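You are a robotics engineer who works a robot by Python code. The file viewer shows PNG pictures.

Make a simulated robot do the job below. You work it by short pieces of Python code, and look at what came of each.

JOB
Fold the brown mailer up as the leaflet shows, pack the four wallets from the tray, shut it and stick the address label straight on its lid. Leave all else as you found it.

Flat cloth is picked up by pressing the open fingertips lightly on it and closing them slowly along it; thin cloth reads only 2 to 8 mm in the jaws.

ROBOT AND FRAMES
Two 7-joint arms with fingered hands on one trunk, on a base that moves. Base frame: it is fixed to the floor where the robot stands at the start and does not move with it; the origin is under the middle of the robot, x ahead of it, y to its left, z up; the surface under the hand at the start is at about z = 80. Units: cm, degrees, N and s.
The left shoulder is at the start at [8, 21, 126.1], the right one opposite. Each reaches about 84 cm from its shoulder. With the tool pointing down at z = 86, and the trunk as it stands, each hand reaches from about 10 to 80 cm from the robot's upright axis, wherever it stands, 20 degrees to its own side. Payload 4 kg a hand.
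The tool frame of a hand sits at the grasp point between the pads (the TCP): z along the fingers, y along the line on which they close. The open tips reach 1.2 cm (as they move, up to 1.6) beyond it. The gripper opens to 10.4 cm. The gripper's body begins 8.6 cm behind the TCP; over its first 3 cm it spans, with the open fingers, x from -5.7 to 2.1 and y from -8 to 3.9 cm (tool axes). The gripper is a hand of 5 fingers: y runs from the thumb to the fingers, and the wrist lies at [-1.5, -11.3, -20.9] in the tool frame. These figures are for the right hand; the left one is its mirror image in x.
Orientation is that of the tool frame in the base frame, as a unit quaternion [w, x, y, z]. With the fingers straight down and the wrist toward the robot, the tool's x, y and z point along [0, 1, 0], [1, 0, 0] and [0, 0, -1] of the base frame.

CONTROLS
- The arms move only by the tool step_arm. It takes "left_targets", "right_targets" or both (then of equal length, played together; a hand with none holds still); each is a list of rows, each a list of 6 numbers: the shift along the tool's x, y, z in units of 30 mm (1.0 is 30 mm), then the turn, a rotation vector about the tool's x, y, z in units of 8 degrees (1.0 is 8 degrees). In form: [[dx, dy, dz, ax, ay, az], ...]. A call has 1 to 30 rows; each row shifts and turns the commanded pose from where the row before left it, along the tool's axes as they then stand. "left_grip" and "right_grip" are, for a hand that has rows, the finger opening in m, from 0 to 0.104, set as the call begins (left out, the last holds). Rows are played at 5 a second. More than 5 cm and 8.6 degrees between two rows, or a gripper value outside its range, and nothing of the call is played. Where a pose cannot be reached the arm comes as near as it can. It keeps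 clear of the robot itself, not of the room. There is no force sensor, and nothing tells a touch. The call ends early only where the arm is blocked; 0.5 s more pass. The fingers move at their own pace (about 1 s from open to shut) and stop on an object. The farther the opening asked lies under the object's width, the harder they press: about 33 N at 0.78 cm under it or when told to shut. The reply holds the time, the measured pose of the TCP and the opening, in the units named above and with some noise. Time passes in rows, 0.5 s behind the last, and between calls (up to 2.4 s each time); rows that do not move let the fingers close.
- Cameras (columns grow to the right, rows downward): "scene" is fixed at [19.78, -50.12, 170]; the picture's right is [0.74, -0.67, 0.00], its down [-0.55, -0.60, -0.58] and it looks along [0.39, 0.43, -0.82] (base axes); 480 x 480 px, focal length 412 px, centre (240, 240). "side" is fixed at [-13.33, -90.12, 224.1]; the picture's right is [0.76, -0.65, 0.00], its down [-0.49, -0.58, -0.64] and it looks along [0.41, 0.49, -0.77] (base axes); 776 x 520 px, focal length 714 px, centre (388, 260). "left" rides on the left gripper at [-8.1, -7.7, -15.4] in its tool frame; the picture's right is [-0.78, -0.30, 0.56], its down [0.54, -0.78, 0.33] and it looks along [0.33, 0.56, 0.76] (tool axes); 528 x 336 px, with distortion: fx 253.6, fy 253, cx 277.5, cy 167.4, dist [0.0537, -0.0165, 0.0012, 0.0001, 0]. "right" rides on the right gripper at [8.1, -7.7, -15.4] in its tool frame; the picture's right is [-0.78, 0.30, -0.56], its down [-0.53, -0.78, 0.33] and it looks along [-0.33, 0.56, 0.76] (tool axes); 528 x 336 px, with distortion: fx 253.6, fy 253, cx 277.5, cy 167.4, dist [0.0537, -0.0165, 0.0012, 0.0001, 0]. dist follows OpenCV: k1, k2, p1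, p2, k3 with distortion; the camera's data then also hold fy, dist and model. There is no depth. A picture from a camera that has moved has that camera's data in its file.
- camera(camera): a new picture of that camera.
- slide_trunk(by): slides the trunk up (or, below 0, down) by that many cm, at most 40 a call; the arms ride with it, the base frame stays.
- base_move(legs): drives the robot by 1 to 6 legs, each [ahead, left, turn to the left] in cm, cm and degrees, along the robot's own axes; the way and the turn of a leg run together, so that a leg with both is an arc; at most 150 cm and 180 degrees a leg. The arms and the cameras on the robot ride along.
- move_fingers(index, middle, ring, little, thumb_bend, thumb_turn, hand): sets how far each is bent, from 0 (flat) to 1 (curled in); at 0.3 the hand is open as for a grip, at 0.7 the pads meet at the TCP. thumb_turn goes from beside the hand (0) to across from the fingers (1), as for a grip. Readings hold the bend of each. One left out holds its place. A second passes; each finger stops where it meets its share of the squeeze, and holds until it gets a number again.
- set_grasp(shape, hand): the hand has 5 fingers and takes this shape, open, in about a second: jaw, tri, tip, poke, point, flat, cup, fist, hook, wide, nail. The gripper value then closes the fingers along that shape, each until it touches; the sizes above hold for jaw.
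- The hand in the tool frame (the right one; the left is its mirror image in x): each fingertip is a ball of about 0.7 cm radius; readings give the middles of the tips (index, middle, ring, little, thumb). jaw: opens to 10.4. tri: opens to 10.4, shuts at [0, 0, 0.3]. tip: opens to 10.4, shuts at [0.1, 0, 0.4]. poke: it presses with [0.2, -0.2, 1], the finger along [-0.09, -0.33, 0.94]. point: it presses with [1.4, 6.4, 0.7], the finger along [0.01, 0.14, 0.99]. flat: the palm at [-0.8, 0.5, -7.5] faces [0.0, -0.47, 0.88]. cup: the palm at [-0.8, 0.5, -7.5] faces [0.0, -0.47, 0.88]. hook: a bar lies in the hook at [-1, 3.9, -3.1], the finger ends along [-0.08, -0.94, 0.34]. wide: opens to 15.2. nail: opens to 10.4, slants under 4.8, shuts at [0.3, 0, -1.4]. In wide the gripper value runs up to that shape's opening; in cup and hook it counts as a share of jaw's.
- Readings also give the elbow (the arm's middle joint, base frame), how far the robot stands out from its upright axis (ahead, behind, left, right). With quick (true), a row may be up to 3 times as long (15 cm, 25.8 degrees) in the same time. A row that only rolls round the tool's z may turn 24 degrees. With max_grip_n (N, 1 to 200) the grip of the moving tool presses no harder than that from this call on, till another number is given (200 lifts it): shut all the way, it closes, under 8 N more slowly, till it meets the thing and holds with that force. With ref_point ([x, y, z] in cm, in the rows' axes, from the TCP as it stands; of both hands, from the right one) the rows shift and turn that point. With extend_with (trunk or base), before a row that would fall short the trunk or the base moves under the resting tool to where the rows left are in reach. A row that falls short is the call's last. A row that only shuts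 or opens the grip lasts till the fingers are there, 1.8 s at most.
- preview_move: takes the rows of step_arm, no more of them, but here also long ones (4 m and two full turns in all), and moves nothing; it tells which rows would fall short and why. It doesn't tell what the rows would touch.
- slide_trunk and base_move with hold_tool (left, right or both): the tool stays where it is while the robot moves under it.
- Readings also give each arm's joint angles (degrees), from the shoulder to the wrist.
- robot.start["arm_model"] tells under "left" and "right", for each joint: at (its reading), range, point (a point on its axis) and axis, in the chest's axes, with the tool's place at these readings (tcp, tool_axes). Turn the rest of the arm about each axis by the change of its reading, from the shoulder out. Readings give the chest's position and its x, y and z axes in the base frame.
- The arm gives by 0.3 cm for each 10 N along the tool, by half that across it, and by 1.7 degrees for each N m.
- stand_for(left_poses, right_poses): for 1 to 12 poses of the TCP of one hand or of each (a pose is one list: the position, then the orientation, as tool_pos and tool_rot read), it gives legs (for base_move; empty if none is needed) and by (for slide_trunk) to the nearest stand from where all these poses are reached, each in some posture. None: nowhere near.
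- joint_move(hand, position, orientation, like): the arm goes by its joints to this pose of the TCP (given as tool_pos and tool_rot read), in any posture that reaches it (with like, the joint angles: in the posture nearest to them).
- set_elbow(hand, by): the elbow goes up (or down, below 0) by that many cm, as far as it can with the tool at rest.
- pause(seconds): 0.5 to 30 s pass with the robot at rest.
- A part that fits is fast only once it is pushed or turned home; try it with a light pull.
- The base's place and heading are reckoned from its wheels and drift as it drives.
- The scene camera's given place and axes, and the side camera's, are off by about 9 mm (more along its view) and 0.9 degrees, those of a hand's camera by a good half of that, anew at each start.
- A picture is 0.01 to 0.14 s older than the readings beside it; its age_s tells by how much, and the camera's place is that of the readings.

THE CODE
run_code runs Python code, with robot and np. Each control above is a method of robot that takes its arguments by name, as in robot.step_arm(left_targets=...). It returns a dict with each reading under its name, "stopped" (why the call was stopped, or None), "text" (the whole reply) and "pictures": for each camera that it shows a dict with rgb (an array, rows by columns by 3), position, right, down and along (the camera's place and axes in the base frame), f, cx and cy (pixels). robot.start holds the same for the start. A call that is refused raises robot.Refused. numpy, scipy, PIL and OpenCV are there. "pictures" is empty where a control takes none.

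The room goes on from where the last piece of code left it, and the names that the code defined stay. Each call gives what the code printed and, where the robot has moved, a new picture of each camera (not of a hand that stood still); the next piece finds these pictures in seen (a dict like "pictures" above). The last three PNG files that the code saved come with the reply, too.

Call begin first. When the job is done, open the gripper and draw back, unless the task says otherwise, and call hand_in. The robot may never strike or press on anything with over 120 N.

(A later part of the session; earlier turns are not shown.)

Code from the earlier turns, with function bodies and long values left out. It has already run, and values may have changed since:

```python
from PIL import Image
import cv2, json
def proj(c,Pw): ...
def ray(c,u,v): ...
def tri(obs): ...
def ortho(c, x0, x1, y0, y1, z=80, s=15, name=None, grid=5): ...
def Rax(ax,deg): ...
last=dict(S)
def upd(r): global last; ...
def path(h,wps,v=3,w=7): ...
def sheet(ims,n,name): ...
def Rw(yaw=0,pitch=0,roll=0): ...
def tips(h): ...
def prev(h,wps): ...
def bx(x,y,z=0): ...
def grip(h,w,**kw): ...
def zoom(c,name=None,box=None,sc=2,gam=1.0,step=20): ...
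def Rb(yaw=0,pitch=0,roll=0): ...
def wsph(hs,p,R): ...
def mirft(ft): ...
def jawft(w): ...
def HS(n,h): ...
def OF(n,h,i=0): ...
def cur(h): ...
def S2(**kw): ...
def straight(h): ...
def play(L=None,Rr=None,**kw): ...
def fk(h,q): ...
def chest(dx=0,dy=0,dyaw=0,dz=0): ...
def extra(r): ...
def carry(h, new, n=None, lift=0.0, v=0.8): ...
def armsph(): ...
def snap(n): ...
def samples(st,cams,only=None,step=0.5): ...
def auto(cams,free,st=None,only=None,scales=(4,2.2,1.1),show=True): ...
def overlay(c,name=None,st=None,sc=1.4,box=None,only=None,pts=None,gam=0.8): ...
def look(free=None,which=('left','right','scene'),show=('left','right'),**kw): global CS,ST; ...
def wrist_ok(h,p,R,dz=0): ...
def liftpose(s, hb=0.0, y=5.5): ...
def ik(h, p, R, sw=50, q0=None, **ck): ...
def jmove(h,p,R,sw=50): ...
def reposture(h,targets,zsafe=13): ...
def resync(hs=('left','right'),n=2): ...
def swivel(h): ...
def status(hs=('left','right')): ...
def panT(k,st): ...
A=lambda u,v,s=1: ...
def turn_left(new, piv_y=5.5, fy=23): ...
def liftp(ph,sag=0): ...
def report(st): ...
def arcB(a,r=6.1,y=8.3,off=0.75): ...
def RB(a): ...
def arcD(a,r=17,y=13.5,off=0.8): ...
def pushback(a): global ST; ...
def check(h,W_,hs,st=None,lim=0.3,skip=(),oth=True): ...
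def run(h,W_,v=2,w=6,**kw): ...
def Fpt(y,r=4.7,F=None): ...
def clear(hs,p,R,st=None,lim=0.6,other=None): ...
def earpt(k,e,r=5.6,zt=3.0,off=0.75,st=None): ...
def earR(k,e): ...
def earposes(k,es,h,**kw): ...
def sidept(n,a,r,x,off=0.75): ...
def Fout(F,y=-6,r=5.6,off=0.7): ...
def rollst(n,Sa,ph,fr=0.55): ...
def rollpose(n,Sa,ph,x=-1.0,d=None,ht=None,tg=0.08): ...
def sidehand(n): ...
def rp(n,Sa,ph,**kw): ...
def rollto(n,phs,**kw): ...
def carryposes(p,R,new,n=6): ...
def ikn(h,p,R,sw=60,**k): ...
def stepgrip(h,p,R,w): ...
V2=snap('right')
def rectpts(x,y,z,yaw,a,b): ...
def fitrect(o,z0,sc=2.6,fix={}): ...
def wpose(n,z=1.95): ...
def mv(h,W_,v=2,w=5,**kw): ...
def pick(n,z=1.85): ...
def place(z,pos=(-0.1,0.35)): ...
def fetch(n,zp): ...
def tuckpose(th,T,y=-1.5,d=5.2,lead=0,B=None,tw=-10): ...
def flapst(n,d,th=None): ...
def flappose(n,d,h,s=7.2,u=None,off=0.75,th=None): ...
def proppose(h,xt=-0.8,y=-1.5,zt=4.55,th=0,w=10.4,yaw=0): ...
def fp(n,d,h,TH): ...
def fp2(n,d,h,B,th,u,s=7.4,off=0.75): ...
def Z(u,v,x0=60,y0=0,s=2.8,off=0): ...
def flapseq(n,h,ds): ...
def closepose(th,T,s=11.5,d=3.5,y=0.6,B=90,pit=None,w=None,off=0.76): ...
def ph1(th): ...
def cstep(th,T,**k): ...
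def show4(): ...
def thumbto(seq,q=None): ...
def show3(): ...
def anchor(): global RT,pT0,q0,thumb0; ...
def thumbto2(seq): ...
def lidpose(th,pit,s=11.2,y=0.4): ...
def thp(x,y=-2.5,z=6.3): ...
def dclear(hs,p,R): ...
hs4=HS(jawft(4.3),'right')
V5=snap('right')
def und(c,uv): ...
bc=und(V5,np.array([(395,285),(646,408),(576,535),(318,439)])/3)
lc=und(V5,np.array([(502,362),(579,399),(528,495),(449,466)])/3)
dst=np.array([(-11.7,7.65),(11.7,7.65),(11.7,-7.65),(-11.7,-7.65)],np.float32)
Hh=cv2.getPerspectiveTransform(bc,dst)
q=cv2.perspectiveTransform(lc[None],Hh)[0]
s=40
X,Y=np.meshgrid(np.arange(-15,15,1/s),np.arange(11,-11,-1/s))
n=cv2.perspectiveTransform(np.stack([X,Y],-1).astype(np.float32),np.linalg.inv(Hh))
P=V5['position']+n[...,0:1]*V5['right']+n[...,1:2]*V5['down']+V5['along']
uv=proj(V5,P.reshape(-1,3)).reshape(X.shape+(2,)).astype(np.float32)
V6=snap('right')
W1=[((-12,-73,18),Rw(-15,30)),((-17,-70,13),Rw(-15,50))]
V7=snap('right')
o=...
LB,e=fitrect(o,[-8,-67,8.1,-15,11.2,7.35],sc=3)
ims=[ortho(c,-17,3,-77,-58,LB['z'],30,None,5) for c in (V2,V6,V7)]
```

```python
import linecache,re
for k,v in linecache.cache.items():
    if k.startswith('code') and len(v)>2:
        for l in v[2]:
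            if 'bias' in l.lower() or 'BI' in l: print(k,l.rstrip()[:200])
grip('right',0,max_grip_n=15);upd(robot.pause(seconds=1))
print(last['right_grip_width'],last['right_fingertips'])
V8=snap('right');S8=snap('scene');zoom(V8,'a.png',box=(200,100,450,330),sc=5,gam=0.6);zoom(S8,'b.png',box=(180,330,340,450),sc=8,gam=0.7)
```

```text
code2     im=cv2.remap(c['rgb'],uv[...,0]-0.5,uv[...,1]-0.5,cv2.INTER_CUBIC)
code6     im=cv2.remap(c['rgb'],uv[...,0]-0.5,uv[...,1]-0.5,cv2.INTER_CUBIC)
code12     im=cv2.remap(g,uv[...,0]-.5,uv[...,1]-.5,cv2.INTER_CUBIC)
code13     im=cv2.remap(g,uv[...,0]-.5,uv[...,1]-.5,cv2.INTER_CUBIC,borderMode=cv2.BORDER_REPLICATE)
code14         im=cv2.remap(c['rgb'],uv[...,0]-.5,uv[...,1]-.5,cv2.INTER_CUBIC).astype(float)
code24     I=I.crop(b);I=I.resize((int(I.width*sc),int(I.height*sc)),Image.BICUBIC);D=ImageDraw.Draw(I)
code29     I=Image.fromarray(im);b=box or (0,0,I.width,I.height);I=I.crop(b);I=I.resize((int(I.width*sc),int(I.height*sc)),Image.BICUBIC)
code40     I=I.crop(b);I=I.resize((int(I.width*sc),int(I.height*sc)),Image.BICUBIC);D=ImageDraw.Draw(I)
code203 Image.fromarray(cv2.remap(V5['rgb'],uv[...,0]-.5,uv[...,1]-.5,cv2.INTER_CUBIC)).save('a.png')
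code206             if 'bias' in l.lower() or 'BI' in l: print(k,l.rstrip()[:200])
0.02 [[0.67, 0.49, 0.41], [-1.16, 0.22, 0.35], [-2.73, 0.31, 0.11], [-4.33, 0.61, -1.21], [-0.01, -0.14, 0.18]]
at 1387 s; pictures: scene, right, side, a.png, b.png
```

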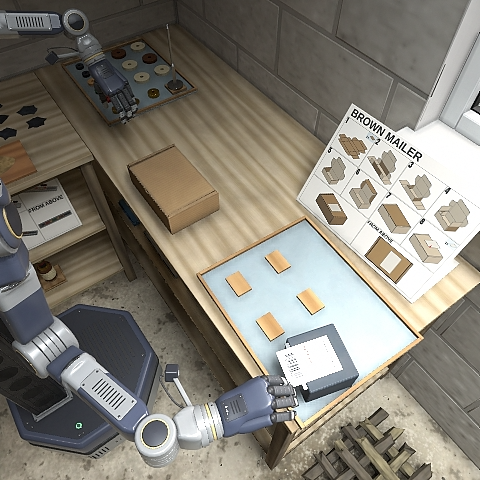

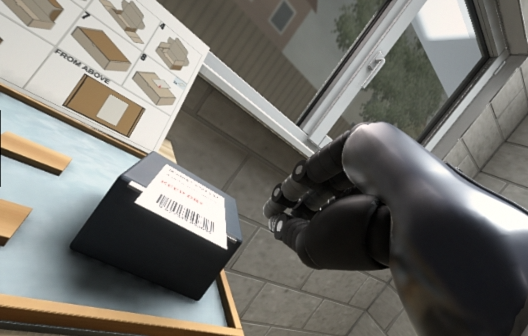

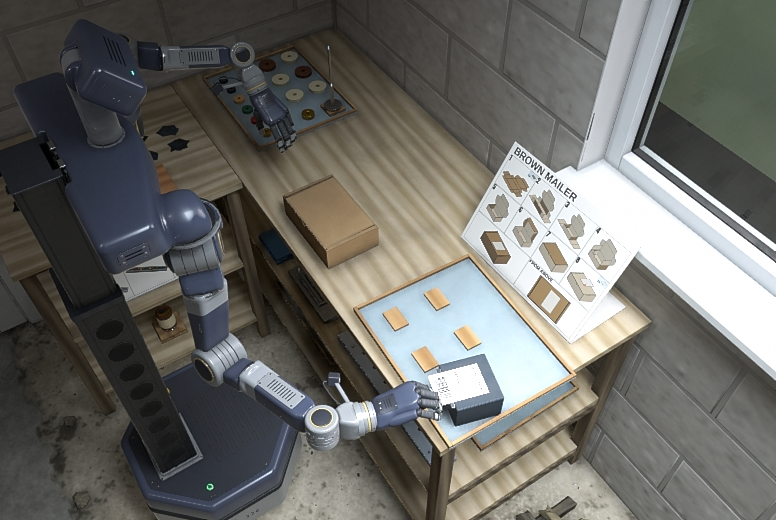

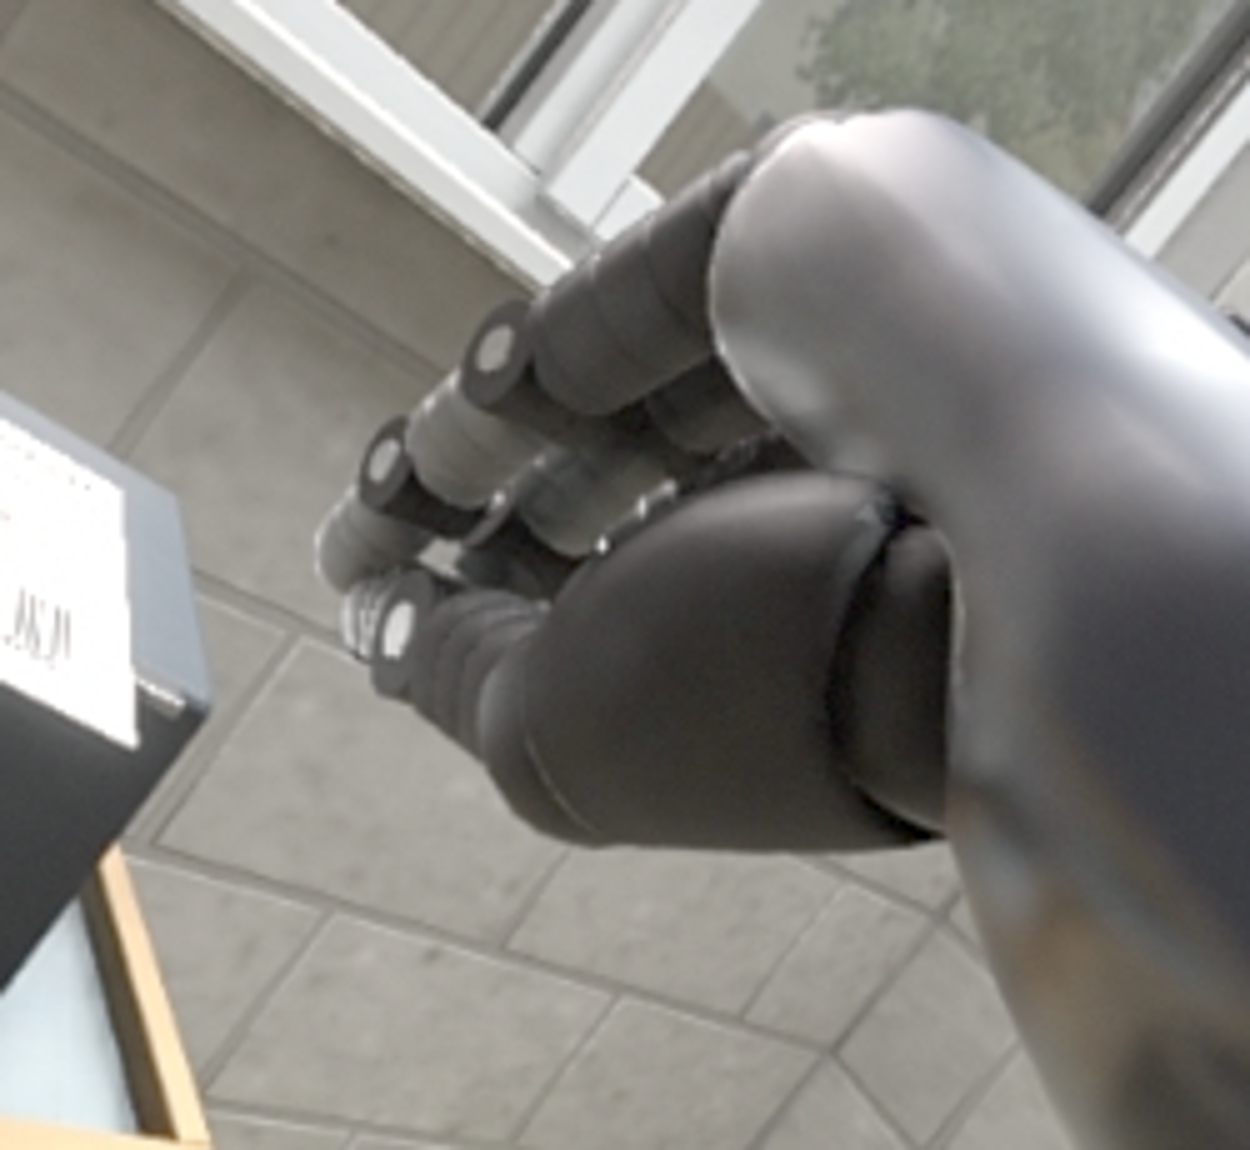

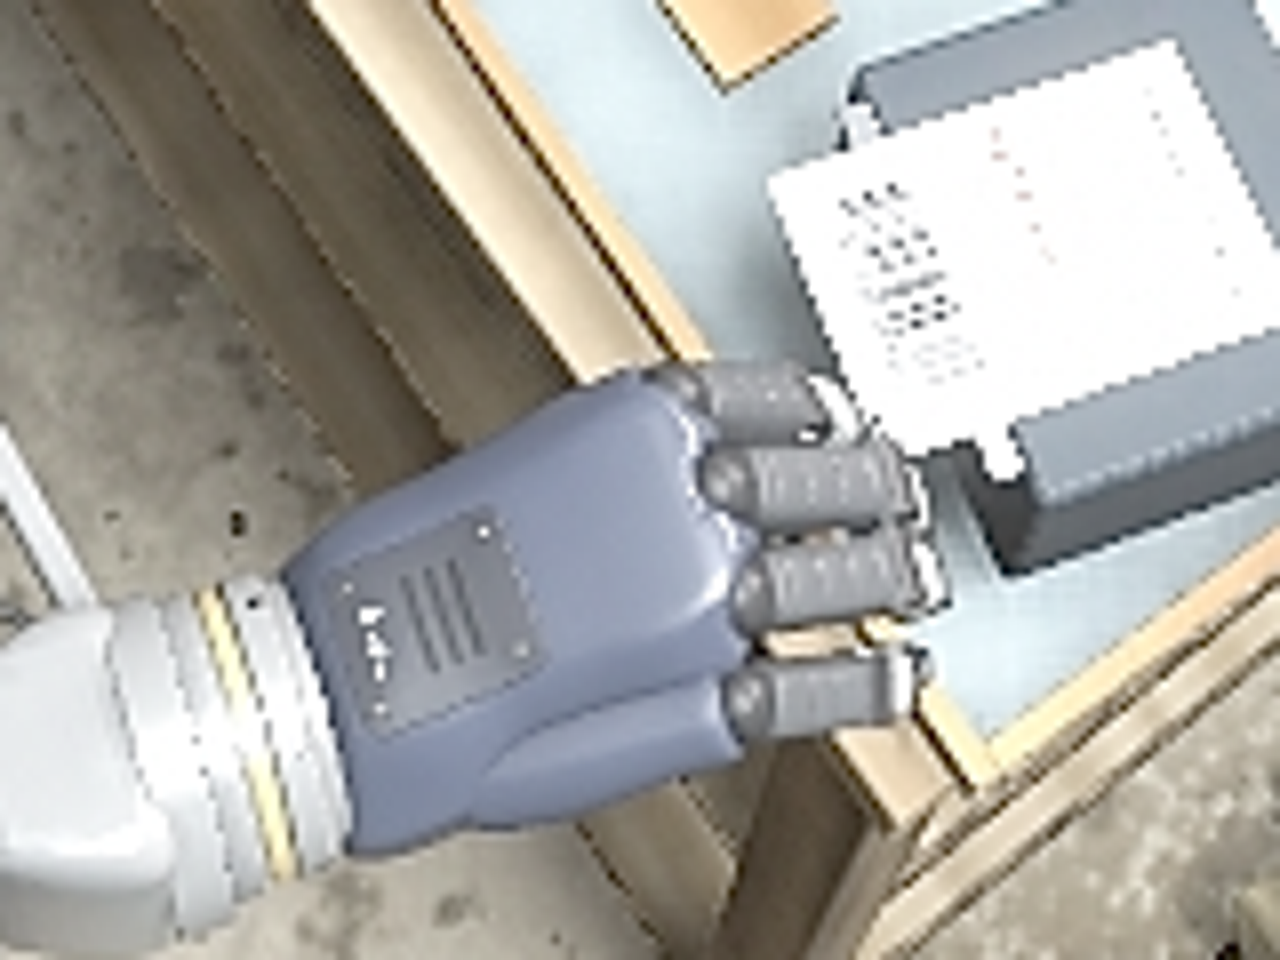

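```python
def lb(x,y,z=0): return Rax('z',LB['yaw'])@np.array([x,y,0.])+[LB['x'],LB['y'],LB['z']+z]
grip('right',3.0);upd(robot.pause(seconds=0.5));print(last['right_fingertips'])
hs3=cur('right')[0]
RG=Rw(LB['yaw'],91)
W1=[(lb(-13,0,4),Rw(LB['yaw'],65)),(lb(-10,0,0),RG)]
print(check('right',W1+[(lb(-4.9,0,0),RG)],hs3),[dclear(hs3,p,R) for p,R in path('right',W1,3,8)][-6:])
print(ikn('right',lb(-4.9,0,0),RG,20))
```

```text
[[0.55, 2.24, 0.36], [-1.12, 2.27, 0.34], [-2.75, 2.33, 0.12], [-4.28, 2.48, -1.2], [-0.06, -2.25, 0.27]]
0 [(8.3, np.str_('ind3')), (9.7, np.str_('ind3')), (8.7, np.str_('ind3')), (7.8, np.str_('th3')), (6.8, np.str_('th3')), (5.7, np.str_('th3'))]
([78, 23, -29, 27, 162, -89, -149], 0.0, [-46.0, -42.0, 15.0])
at 1389 s; pictures: scene, right, side
```

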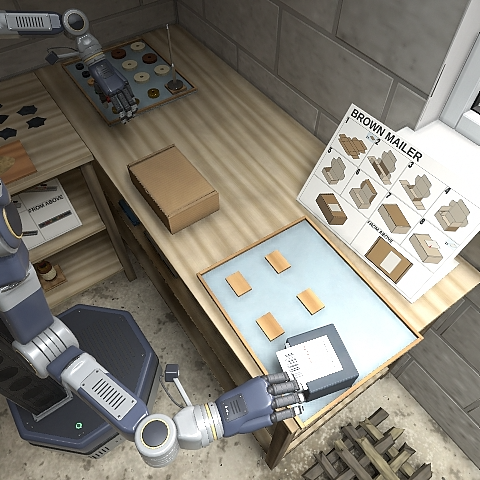

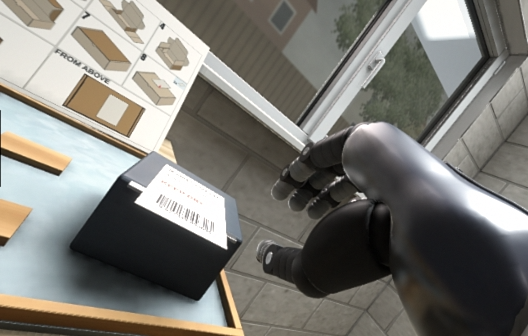

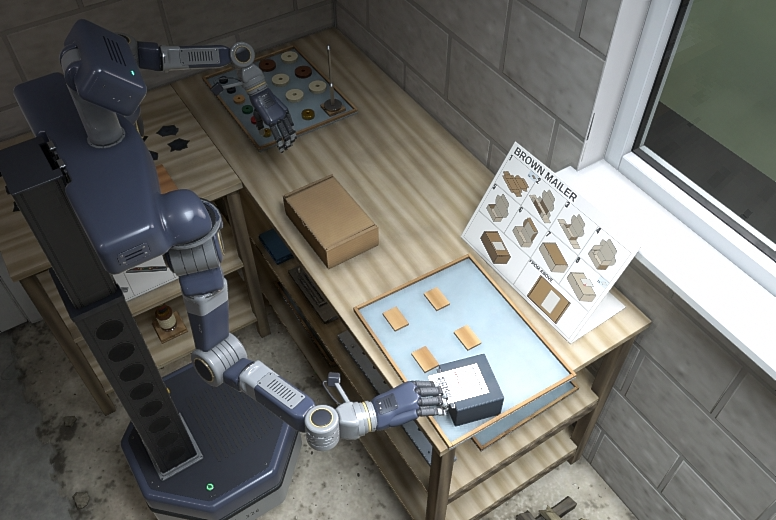

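```python
W2=[(lb(-4.9,0,0),RG),(lb(-6,0,6),Rw(LB['yaw'],88)),((-15,-40,16),Rw(-5,85)),(bx(-6,-1.94,16),Rb(0,85)),(bx(-4.9,-1.94,10),Rb(0,85))]
print(prev('right',W1+W2))
mv('right',W1,1.5,5);status(['right'])
V9=snap('right')
P=rectpts(*[LB[k] for k in ['x','y','z','yaw','a','b']])
overlay(V9,'a.png',sc=3,pts=np.vstack([P,tips('right')]),gam=0.6)
```

```text
right hand would fall short: row 7 (row 7: joint 7 at its end (1 is at the shoulder); short by 1.9 cm and 0.0 degrees; another posture of the arm reaches the last pose; with extend_with the robot looks for a place from which the rows are in reach)
right box [-12.45 -58.67   7.86] err [ 0.07 -0.09 -0.19] 0.4 w 2.94 J [76, 15, -4, 36, 140, -93, -140] elb [-46. -37.  14.] sw 2
at 1392 s; pictures: scene, right, side, a.png
```

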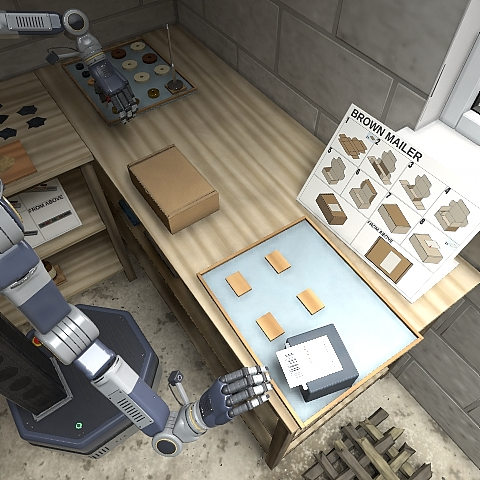

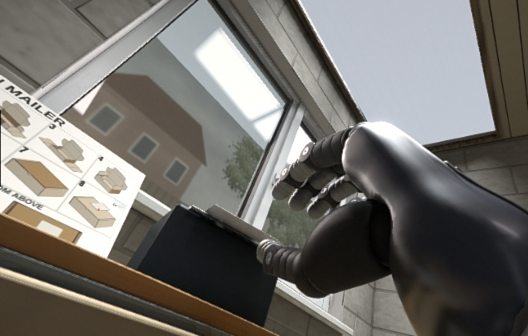

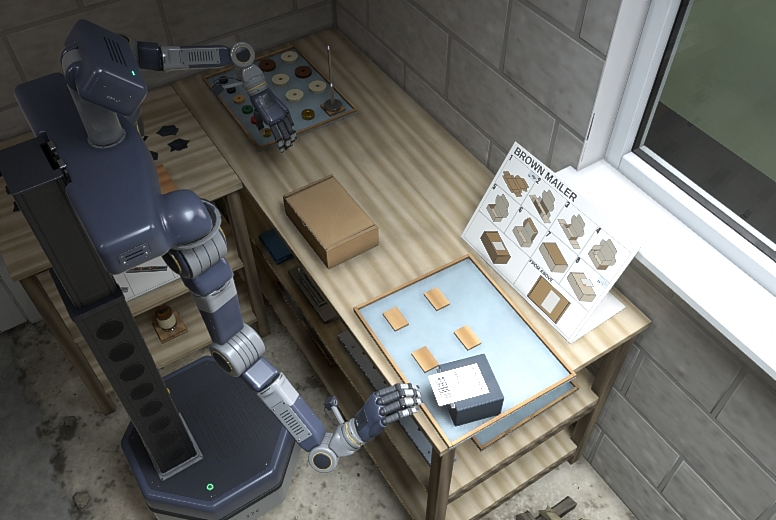

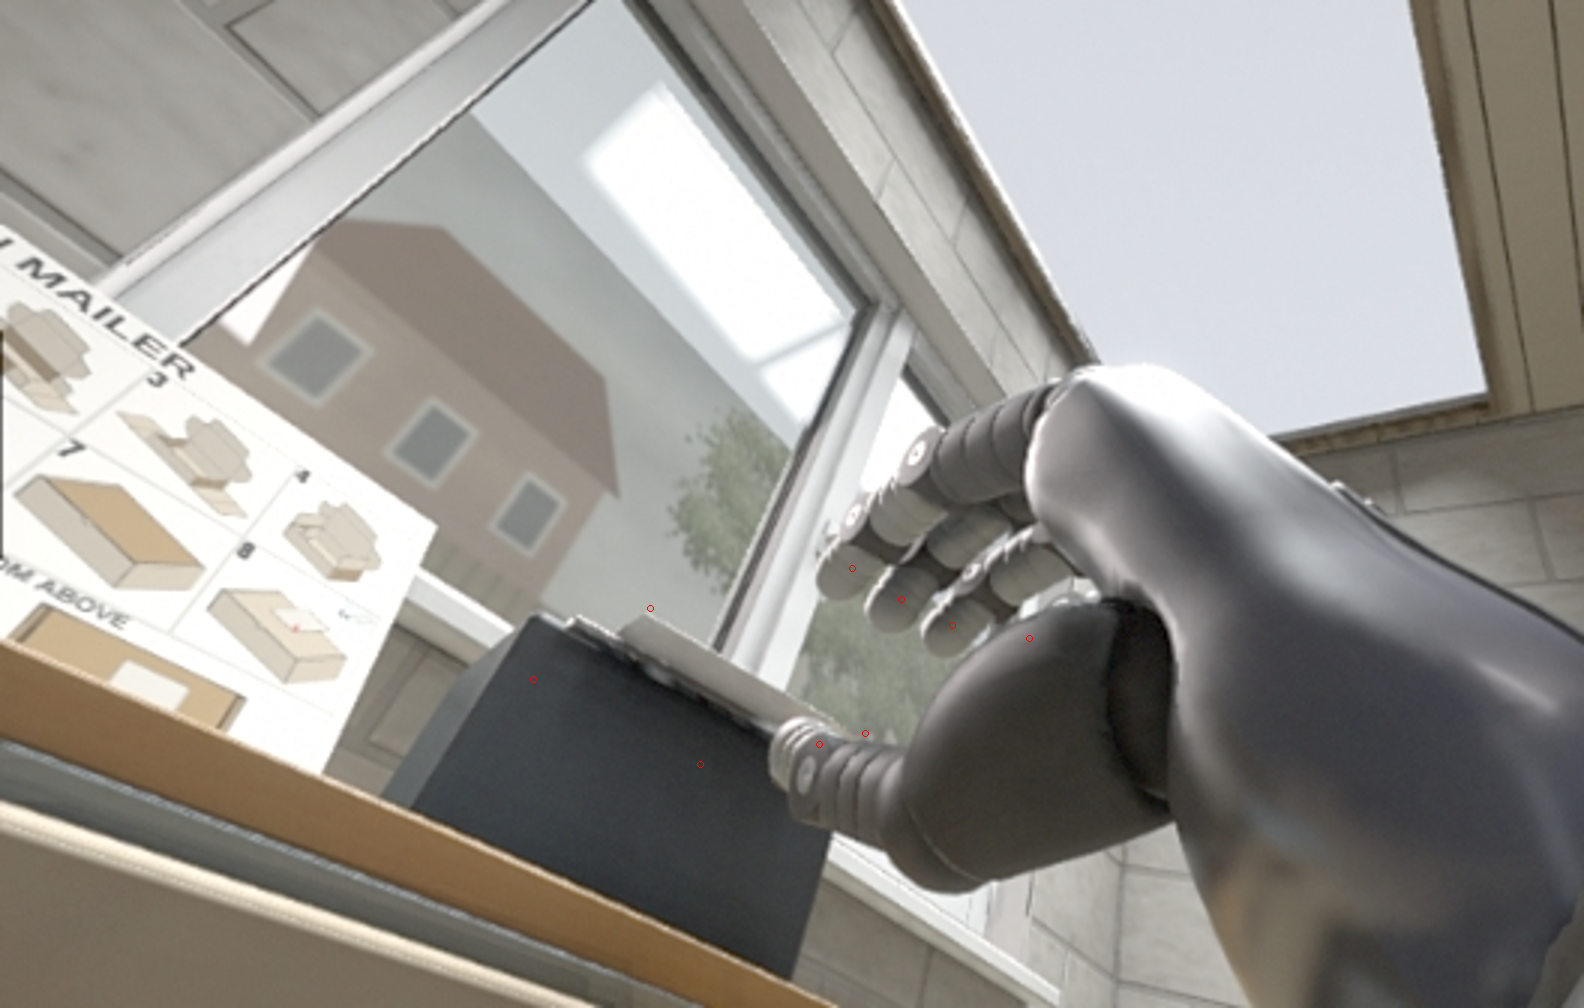

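```python
print([j['range'] for j in robot.start['arm_model']['right']['joints']] if 'joints' in robot.start['arm_model']['right'] else robot.start['arm_model']['right'])
for pit in (70,78,85,92):
    for sw in (0,20,40,60):
        print(pit,sw,[ (a[0].round().astype(int).tolist(),a[1]) for a in [ik('right',bx(-4.9,-1.94,10),Rb(0,pit),sw,q0=q0) for q0 in ([50,15,-20,80,100,-80,-120],[50,15,-20,80,-80,80,60],[50,15,-20,80,0,-60,0])]])
```

```text
{'at': [-0.71, 23.35, 15.44, 114.68, 3.28, -101.33, -13.78], 'range': [[-107.0, 107.0], [-66.0, 124.0], [-147.0, 147.0], [2.0, 147.0], [-164.0, 164.0], [-115.0, 115.0], [-172.0, 172.0]], 'point': [[7.72, -21.13, 7.01], [7.73, -21.12, 0.01], [11.32, -21.07, -8.25], [17.9, -20.44, -28.28], [22.58, -22.49, -19.91], [35.64, -27.28, -4.98], [39.87, -27.27, -10.56]], 'axis': [[0.0021, 0.001, -1.0], [0.0124, -0.9999, -0.001], [0.3982, 0.0058, -0.9173], [-0.2322, -0.9668, -0.1069], [0.64, -0.2347, 0.7316], [-0.19, -0.971, -0.1453], [0.6043, 0.001, -0.7968]], 'slides': [False, False, False, False, False, False, False], 'tcp': [47.05, -25.75, -25.87], 'tool_axes': [[0.0002, 1.0, 0.0014], [1.0, -0.0002, 0.0031], [0.0031, 0.0014, -1.0]]}
70 0 [([87, -64, -31, 78, 104, -76, -170], 0.48), ([-57, -4, -2, 77, 63, 67, -63], 0.0), ([-57, -4, -2, 77, 63, 67, -63], 0.0)]
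70 20 [([88, -64, -30, 78, 102, -77, -170], 0.43), ([-105, -5, 42, 77, 68, 71, -65], 0.01), ([-105, -5, 42, 77, 68, 71, -65], 0.01)]
70 40 [([88, -64, -30, 77, 102, -77, -170], 0.44), ([-105, -5, 42, 77, 68, 71, -65], 0.03), ([-105, -5, 42, 77, 68, 71, -65], 0.03)]
70 60 [([89, -64, -30, 77, 102, -78, -170], 0.45), ([-105, -5, 42, 77, 68, 71, -65], 0.03), ([-105, -5, 42, 77, 68, 71, -65], 0.03)]
78 0 [([96, -61, -26, 70, 96, -91, -170], 0.79), ([-53, -1, -4, 68, 53, 73, -54], 0.0), ([-53, -1, -4, 68, 53, 73, -54], 0.0)]
78 20 [([98, -62, -24, 70, 93, -93, -170], 0.75), ([-105, -2, 46, 68, 55, 75, -55], 0.02), ([-105, -2, 46, 68, 55, 75, -55], 0.02)]
78 40 [([101, -63, -21, 70, 90, -96, -170], 0.74), ([-105, -2, 46, 68, 55, 75, -55], 0.04), ([-105, -2, 46, 68, 55, 75, -55], 0.04)]
78 60 [([103, -64, -19, 70, 86, -98, -170], 0.76), ([-105, -2, 46, 68, 55, 75, -55], 0.04), ([-105, -2, 46, 68, 55, 75, -55], 0.04)]
85 0 [([101, -58, -25, 64, 93, -100, -170], 1.37), ([92, -2, -145, 60, 43, 80, -47], 0.0), ([92, -2, -145, 60, 43, 80, -47], 0.0)]
85 20 [([102, -58, -24, 64, 91, -101, -170], 1.36), ([92, -2, -145, 60, 43, 79, -47], 0.01), ([92, -2, -145, 60, 43, 79, -47], 0.01)]
85 40 [([103, -58, -23, 64, 90, -102, -170], 1.36), ([92, -2, -145, 60, 43, 79, -47], 0.02), ([92, -2, -145, 60, 43, 79, -47], 0.02)]
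85 60 [([104, -59, -22, 64, 88, -103, -170], 1.37), ([92, -2, -145, 60, 43, 79, -47], 0.01), ([6, 30, -113, 60, 98, 108, -57], 0.0)]
92 0 [([104, -54, -26, 58, 92, -107, -170], 2.13), ([99, -7, -145, 50, 32, 86, -39], 0.0), ([-54, 6, 1, 50, 38, 88, -42], 0.0)]
92 20 [([105, -54, -25, 58, 91, -107, -170], 2.13), ([99, -7, -145, 50, 32, 86, -39], 0.01), ([-3, 11, -68, 50, 56, 94, -48], 0.0)]
92 40 [([105, -54, -25, 58, 90, -107, -170], 2.13), ([99, -7, -145, 50, 32, 86, -39], 0.01), ([3, 19, -92, 50, 74, 102, -51], 0.0)]
92 60 [([105, -54, -25, 58, 90, -107, -170], 2.13), ([99, -7, -145, 50, 32, 86, -39], 0.0), ([0, 28, -107, 50, 92, 110, -52], 0.0)]
at 1392 s; pictures: none, as the robot has not moved
```

```python
G0=[(lb(-4.9,0,0),RG),(lb(-6,0,8),Rw(LB['yaw'],85))]
END=[(bx(-5.5,-1.94,16),Rb(0,85)),(bx(-4.9,-1.94,9.5),Rb(0,85))]
opts={'a':[((-14,-45,24),Rw(-8,45)),(bx(-8,-2,24),Rb(0,35))],
'b':[((-14,-45,24),Rw(-8,45)),((-14,-30,24),Rw(0,40)),((-14,-28,20),Rw(0,85))],
'c':[((-14,-45,22),Rw(-8,55)),((-12,-30,22),Rw(0,55)),(bx(-6,-2,20),Rb(0,55))],
'd':[((-12,-45,26),Rw(-8,50)),((-10,-32,26),Rw(0,45)),((-10,-30,26),Rw(0,90))],
'e':[((-12,-45,30),Rw(-8,60)),((-10,-32,32),Rw(0,60)),(bx(-6,-2,32),Rb(0,75))],
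'f':[((-14,-45,24),Rw(-8,45)),(bx(-8,-2,24),Rb(0,10)),(bx(-8,-2,22),Rb(0,50))]}
for k,v in opts.items(): print(k,prev('right',G0+v+END)[:260])
```

```text
a every row is in reach
b every row is in reach
c every row is in reach
d every row is in reach
e every row is in reach
f right hand would fall short: row 4, 5, 6, 7 (row 4: the arm would meet the robot's body; short by 25.1 cm and 25.0 degrees; another posture of the arm reaches the last pose; with extend_with the robot looks for a place from which the rows are in reach)
at 1392 s; pictures: scene, side
```

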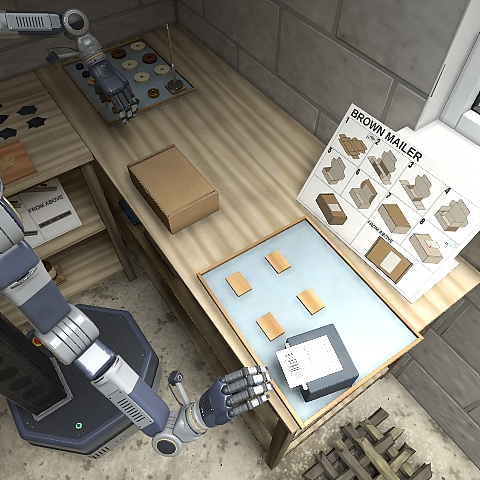

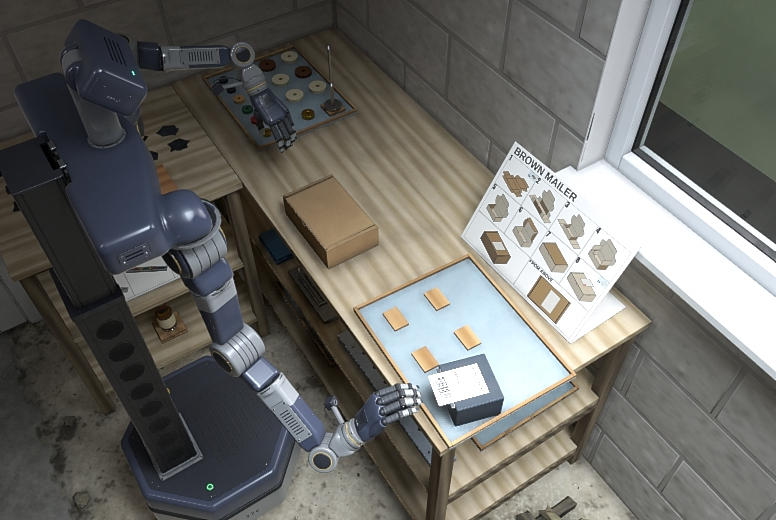

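```python
mv('right',[(lb(-4.95,0.2,0.1),RG)],0.6,3);upd(robot.pause(seconds=0.5));status(['right'])
def tolb(p): return (np.array(p)-[LB['x'],LB['y'],LB['z']])@Rax('z',LB['yaw'])
print(tolb(tips('right')).round(2))
V9=snap('right');S9=snap('scene')
sheet([overlay(V9,sc=4,box=(170,110,400,320),pts=np.vstack([P,tips('right')]),gam=0.6),overlay(S9,sc=7,box=(230,310,360,430),pts=np.vstack([P,tips('right')]))],2,'a.png')
```

```text
right box [ -7.64 -59.88   8.01] err [-0.02 -0.07 -0.14] 0.5 w 2.94 J [68, 22, -3, 27, 145, -90, -145] elb [-44. -40.  15.] sw 2
[[-4.61  0.68  2.2 ]
 [-4.64 -0.99  2.24]
 [-4.86 -2.62  2.3 ]
 [-6.19 -4.14  2.44]
 [-4.66  0.06 -2.29]]
at 1394 s; pictures: scene, right, side, a.png
```

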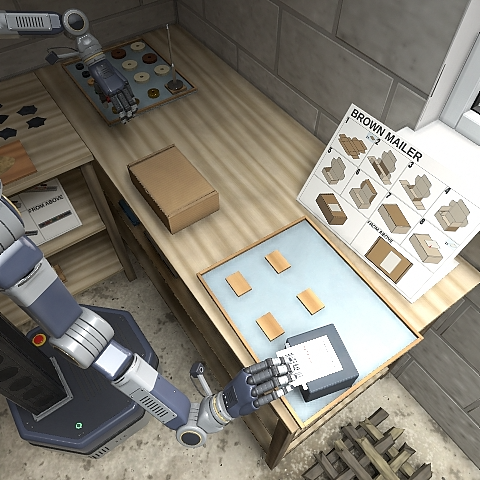

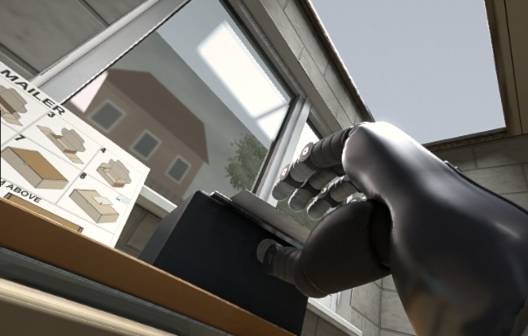

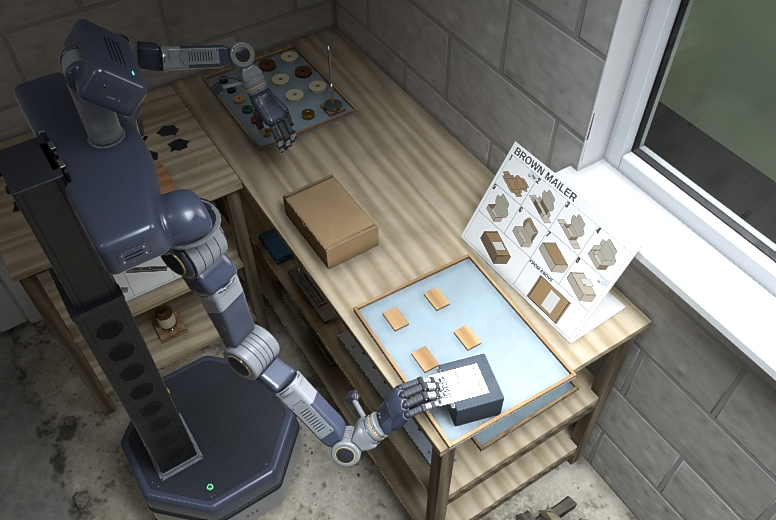

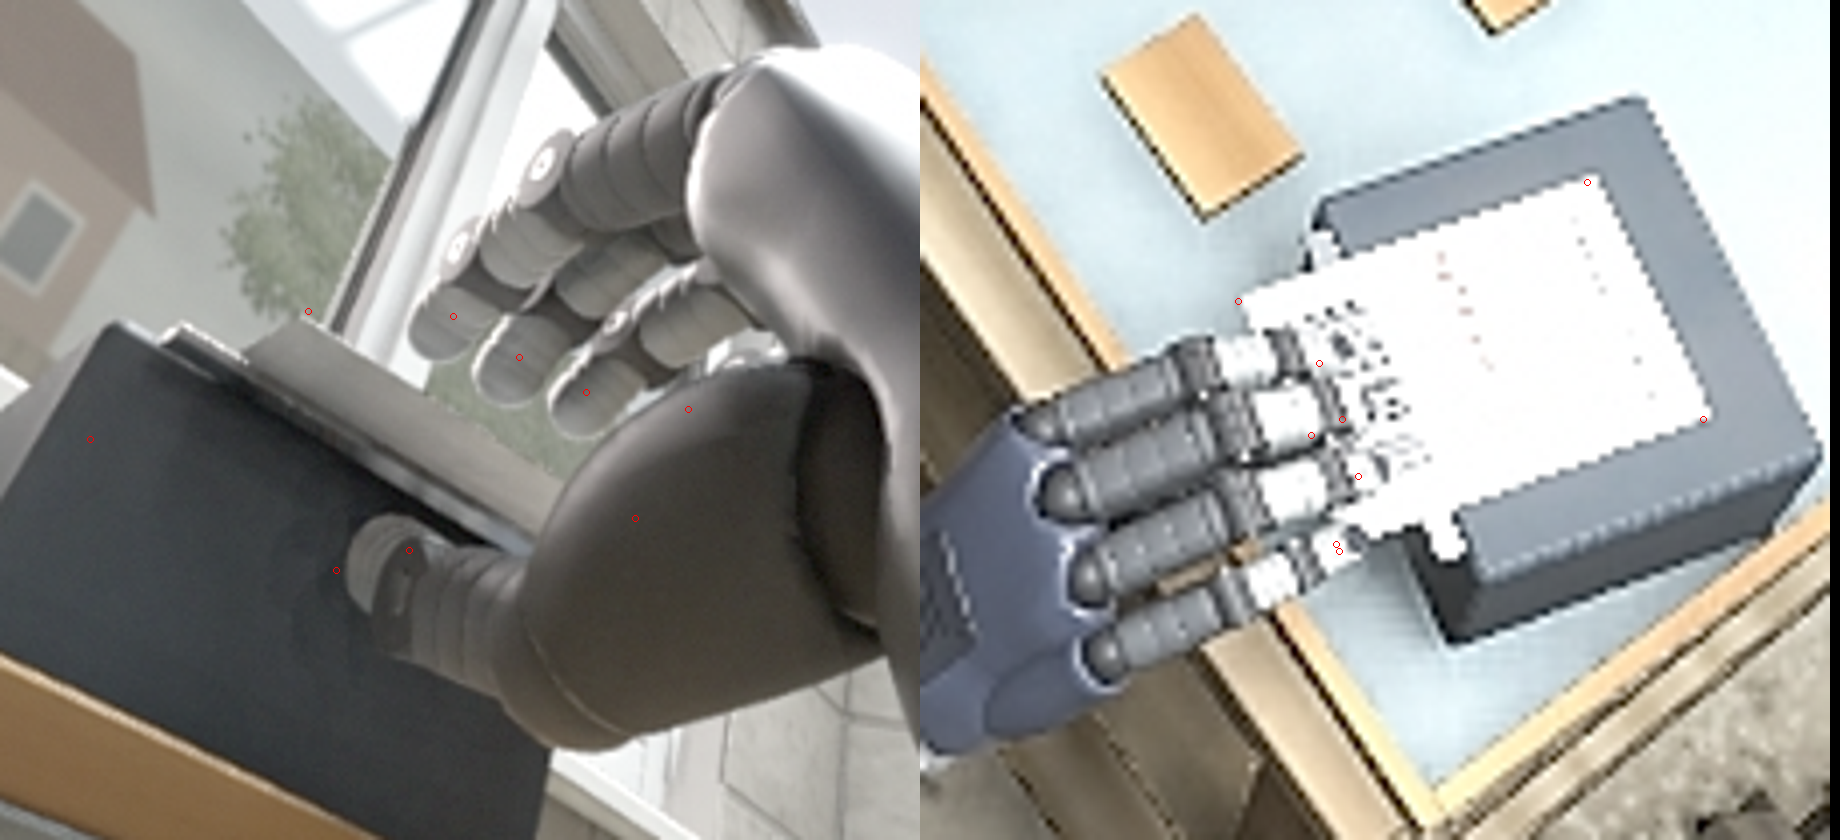

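```python
mv('right',[(lb(-4.8,0.2,0.12),RG)],0.6,3)
for w in (1.4,0.6):
    grip('right',w,max_grip_n=12);upd(robot.pause(seconds=0.5));print(w,last['right_grip_width'],tolb(tips('right')).round(2).tolist())
Va=snap('right')
grip('right',0,max_grip_n=12);upd(robot.pause(seconds=1));print(last['right_grip_width'],tolb(tips('right')).round(2).tolist(),last['right_fingertips'])
Vb=snap('right');S9=snap('scene');status(['right'])
sheet([overlay(c,sc=4,box=(170,110,400,320),pts=P,gam=0.6) for c in (Va,Vb)]+[overlay(S9,sc=7,box=(230,310,360,430),pts=P)],2,'a.png')
```

```text
1.4 1.56 [[-4.22, 0.58, 1.42], [-4.34, -1.11, 1.44], [-4.65, -2.86, 1.52], [-5.89, -4.19, 1.8], [-4.25, -0.07, -1.53]]
0.6 0.57 [[-4.22, 0.59, 1.05], [-4.32, -1.07, 1.01], [-4.58, -2.83, 0.99], [-5.87, -4.34, 1.21], [-4.29, -0.07, -1.12]]
0.02 [[-4.34, 0.55, 0.79], [-4.5, -1.04, 0.74], [-4.7, -2.79, 0.54], [-6.0, -4.29, 0.47], [-4.45, -0.02, -0.39]] [[0.53, 0.69, 0.45], [-1.06, 0.64, 0.3], [-2.81, 0.45, 0.1], [-4.31, 0.39, -1.19], [-0.03, -0.48, 0.33]]
right box [ -7.51 -60.03   8.14] err [-0.03 -0.18 -0.03] 0.3 w 0.02 J [68, 22, -3, 27, 145, -91, -145] elb [-43. -40.  15.] sw 2
at 1401 s; pictures: scene, right, side, a.png
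```

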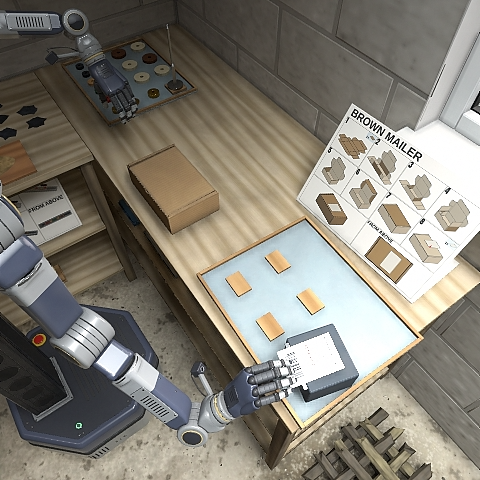

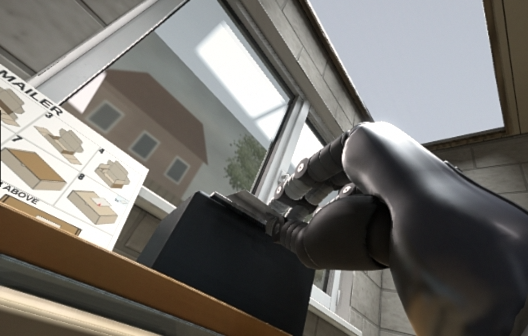

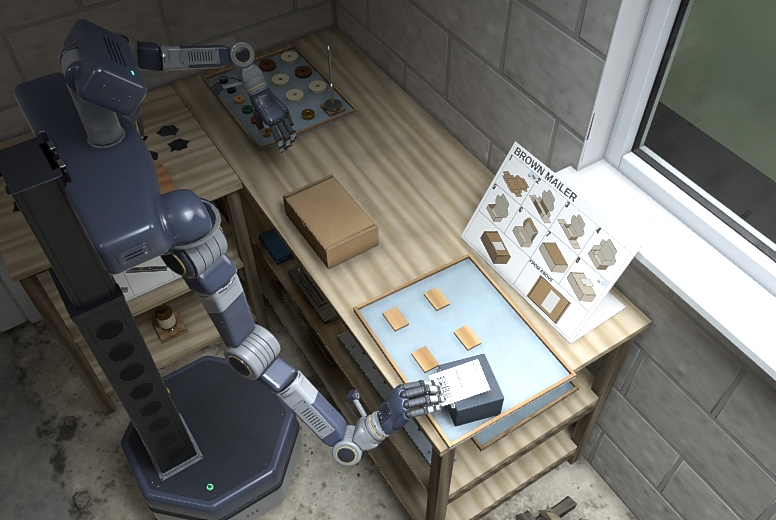

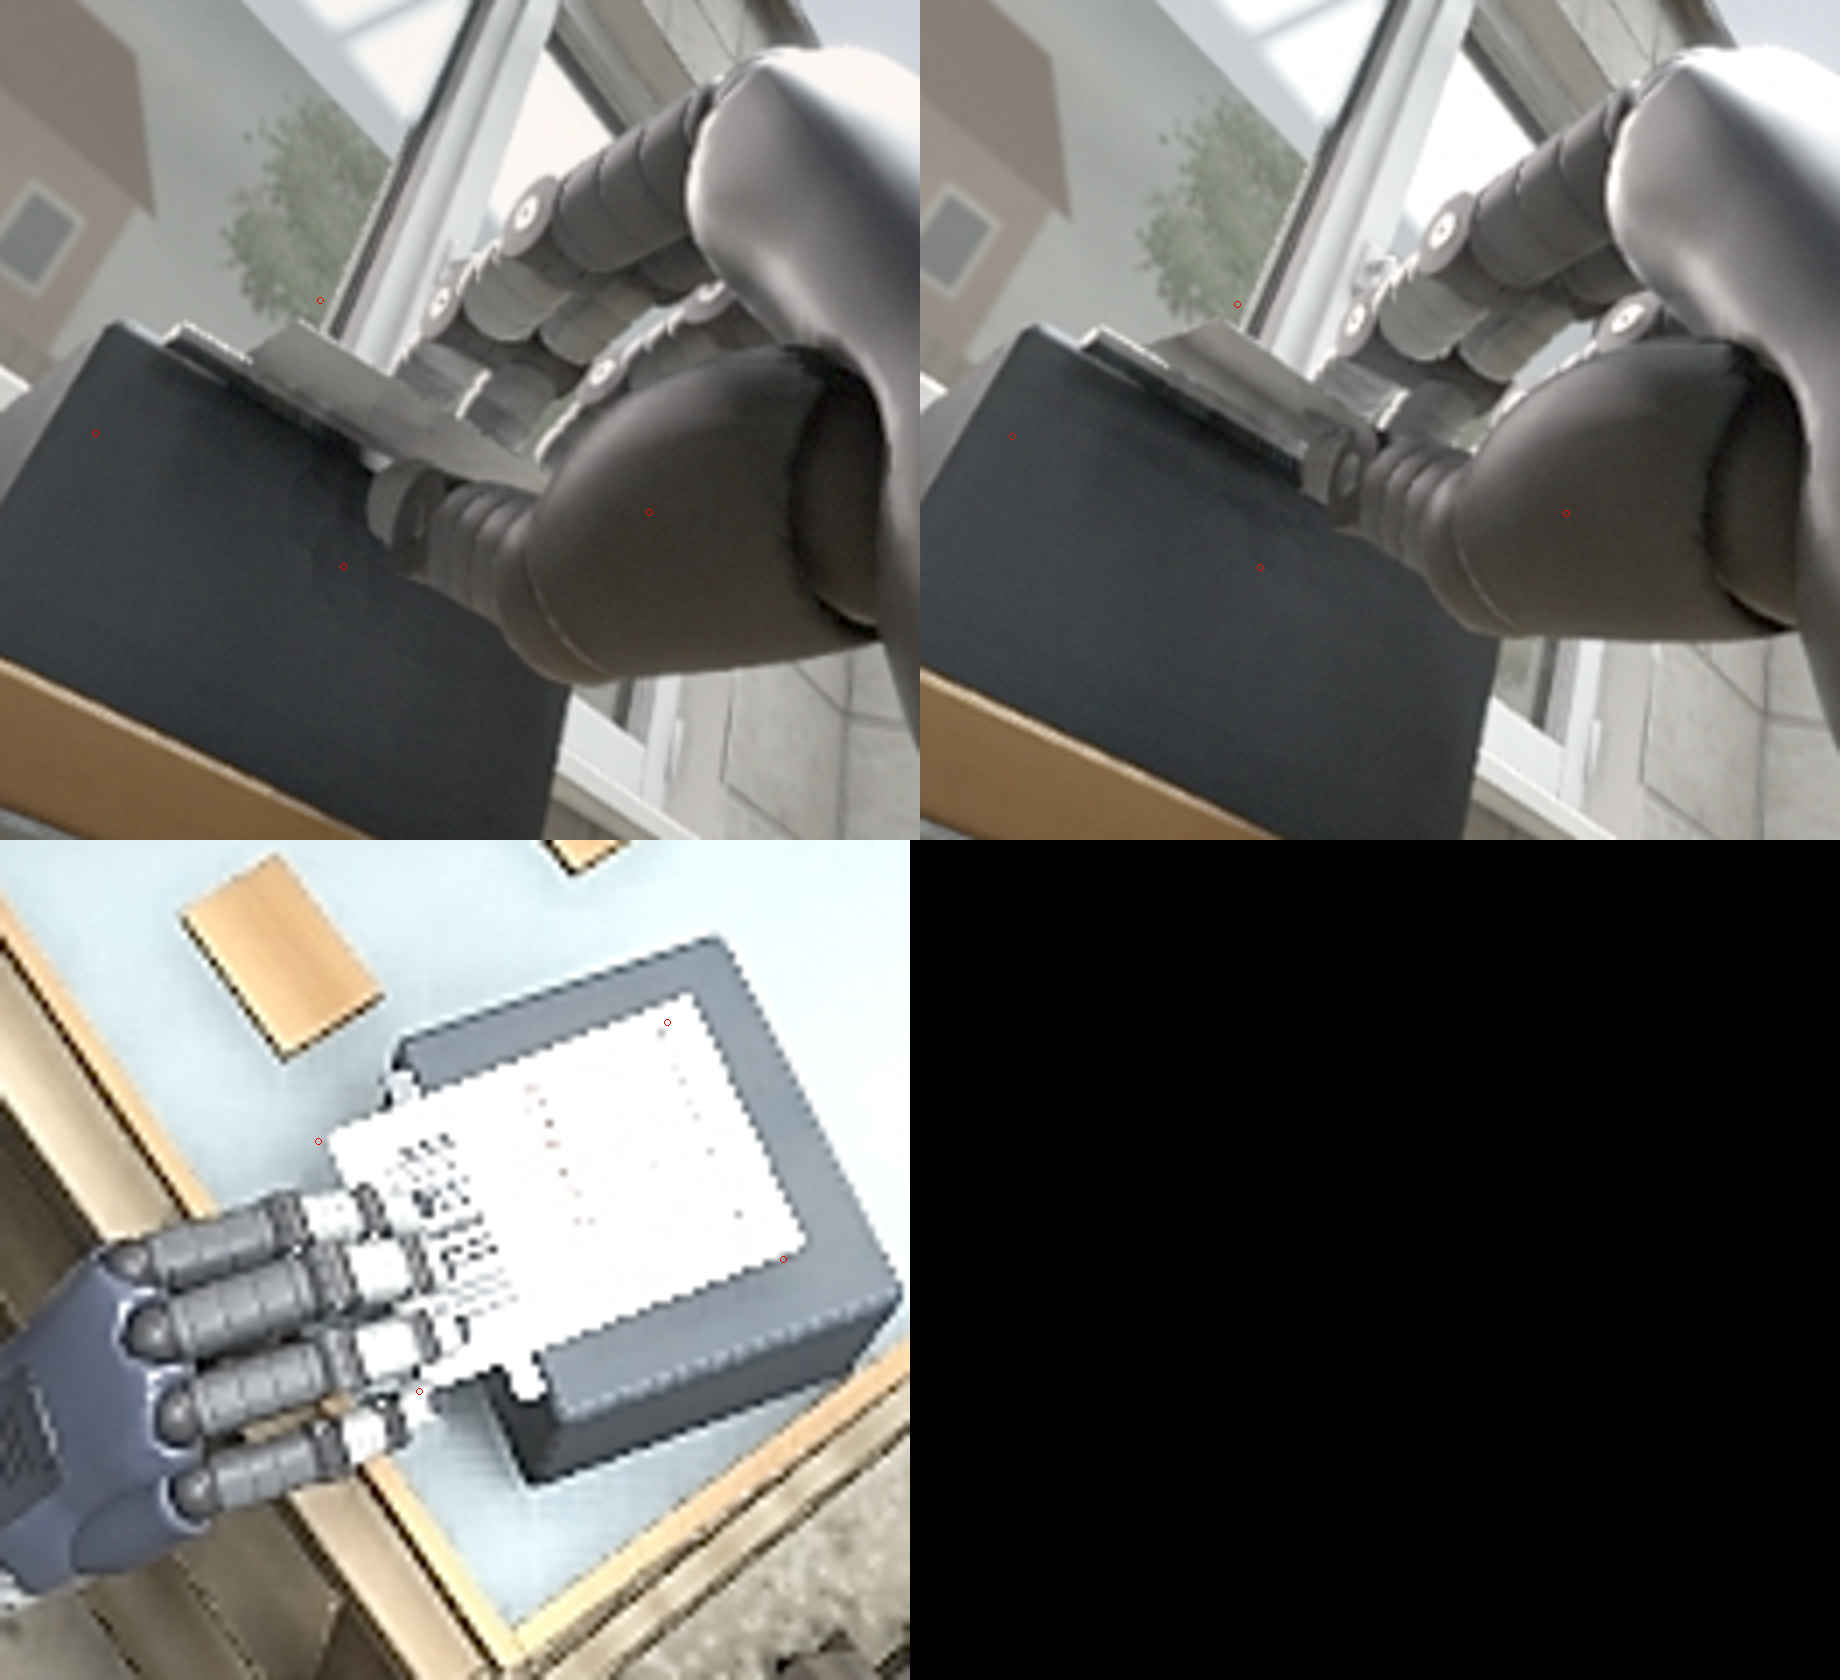

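```python
mv('right',[(lb(-4.9,0.2,2.0),RG)],0.4,3);upd(robot.pause(seconds=0.5))
print(last['right_grip_width'],last['right_fingertips'])
Vb=snap('right');S9=snap('scene');S10=snap('side');status(['right'])
sheet([overlay(Vb,sc=4,box=(150,110,380,320),pts=P,gam=0.6),overlay(S9,sc=7,box=(230,310,360,430),pts=P),overlay(S10,sc=7,box=(390,330,520,450),pts=P)],2,'a.png')
```

```text
0.02 [[0.53, 0.69, 0.45], [-1.07, 0.51, 0.25], [-2.8, 0.23, 0.03], [-4.31, 0.39, -1.19], [0.1, -0.4, 0.23]]
right box [ -7.61 -60.05   9.84] err [-0.05 -0.23 -0.21] 0.3 w 0.02 J [68, 19, -2, 36, 144, -86, -142] elb [-44. -38.  14.] sw 1
at 1403 s; pictures: scene, right, side, a.png
```

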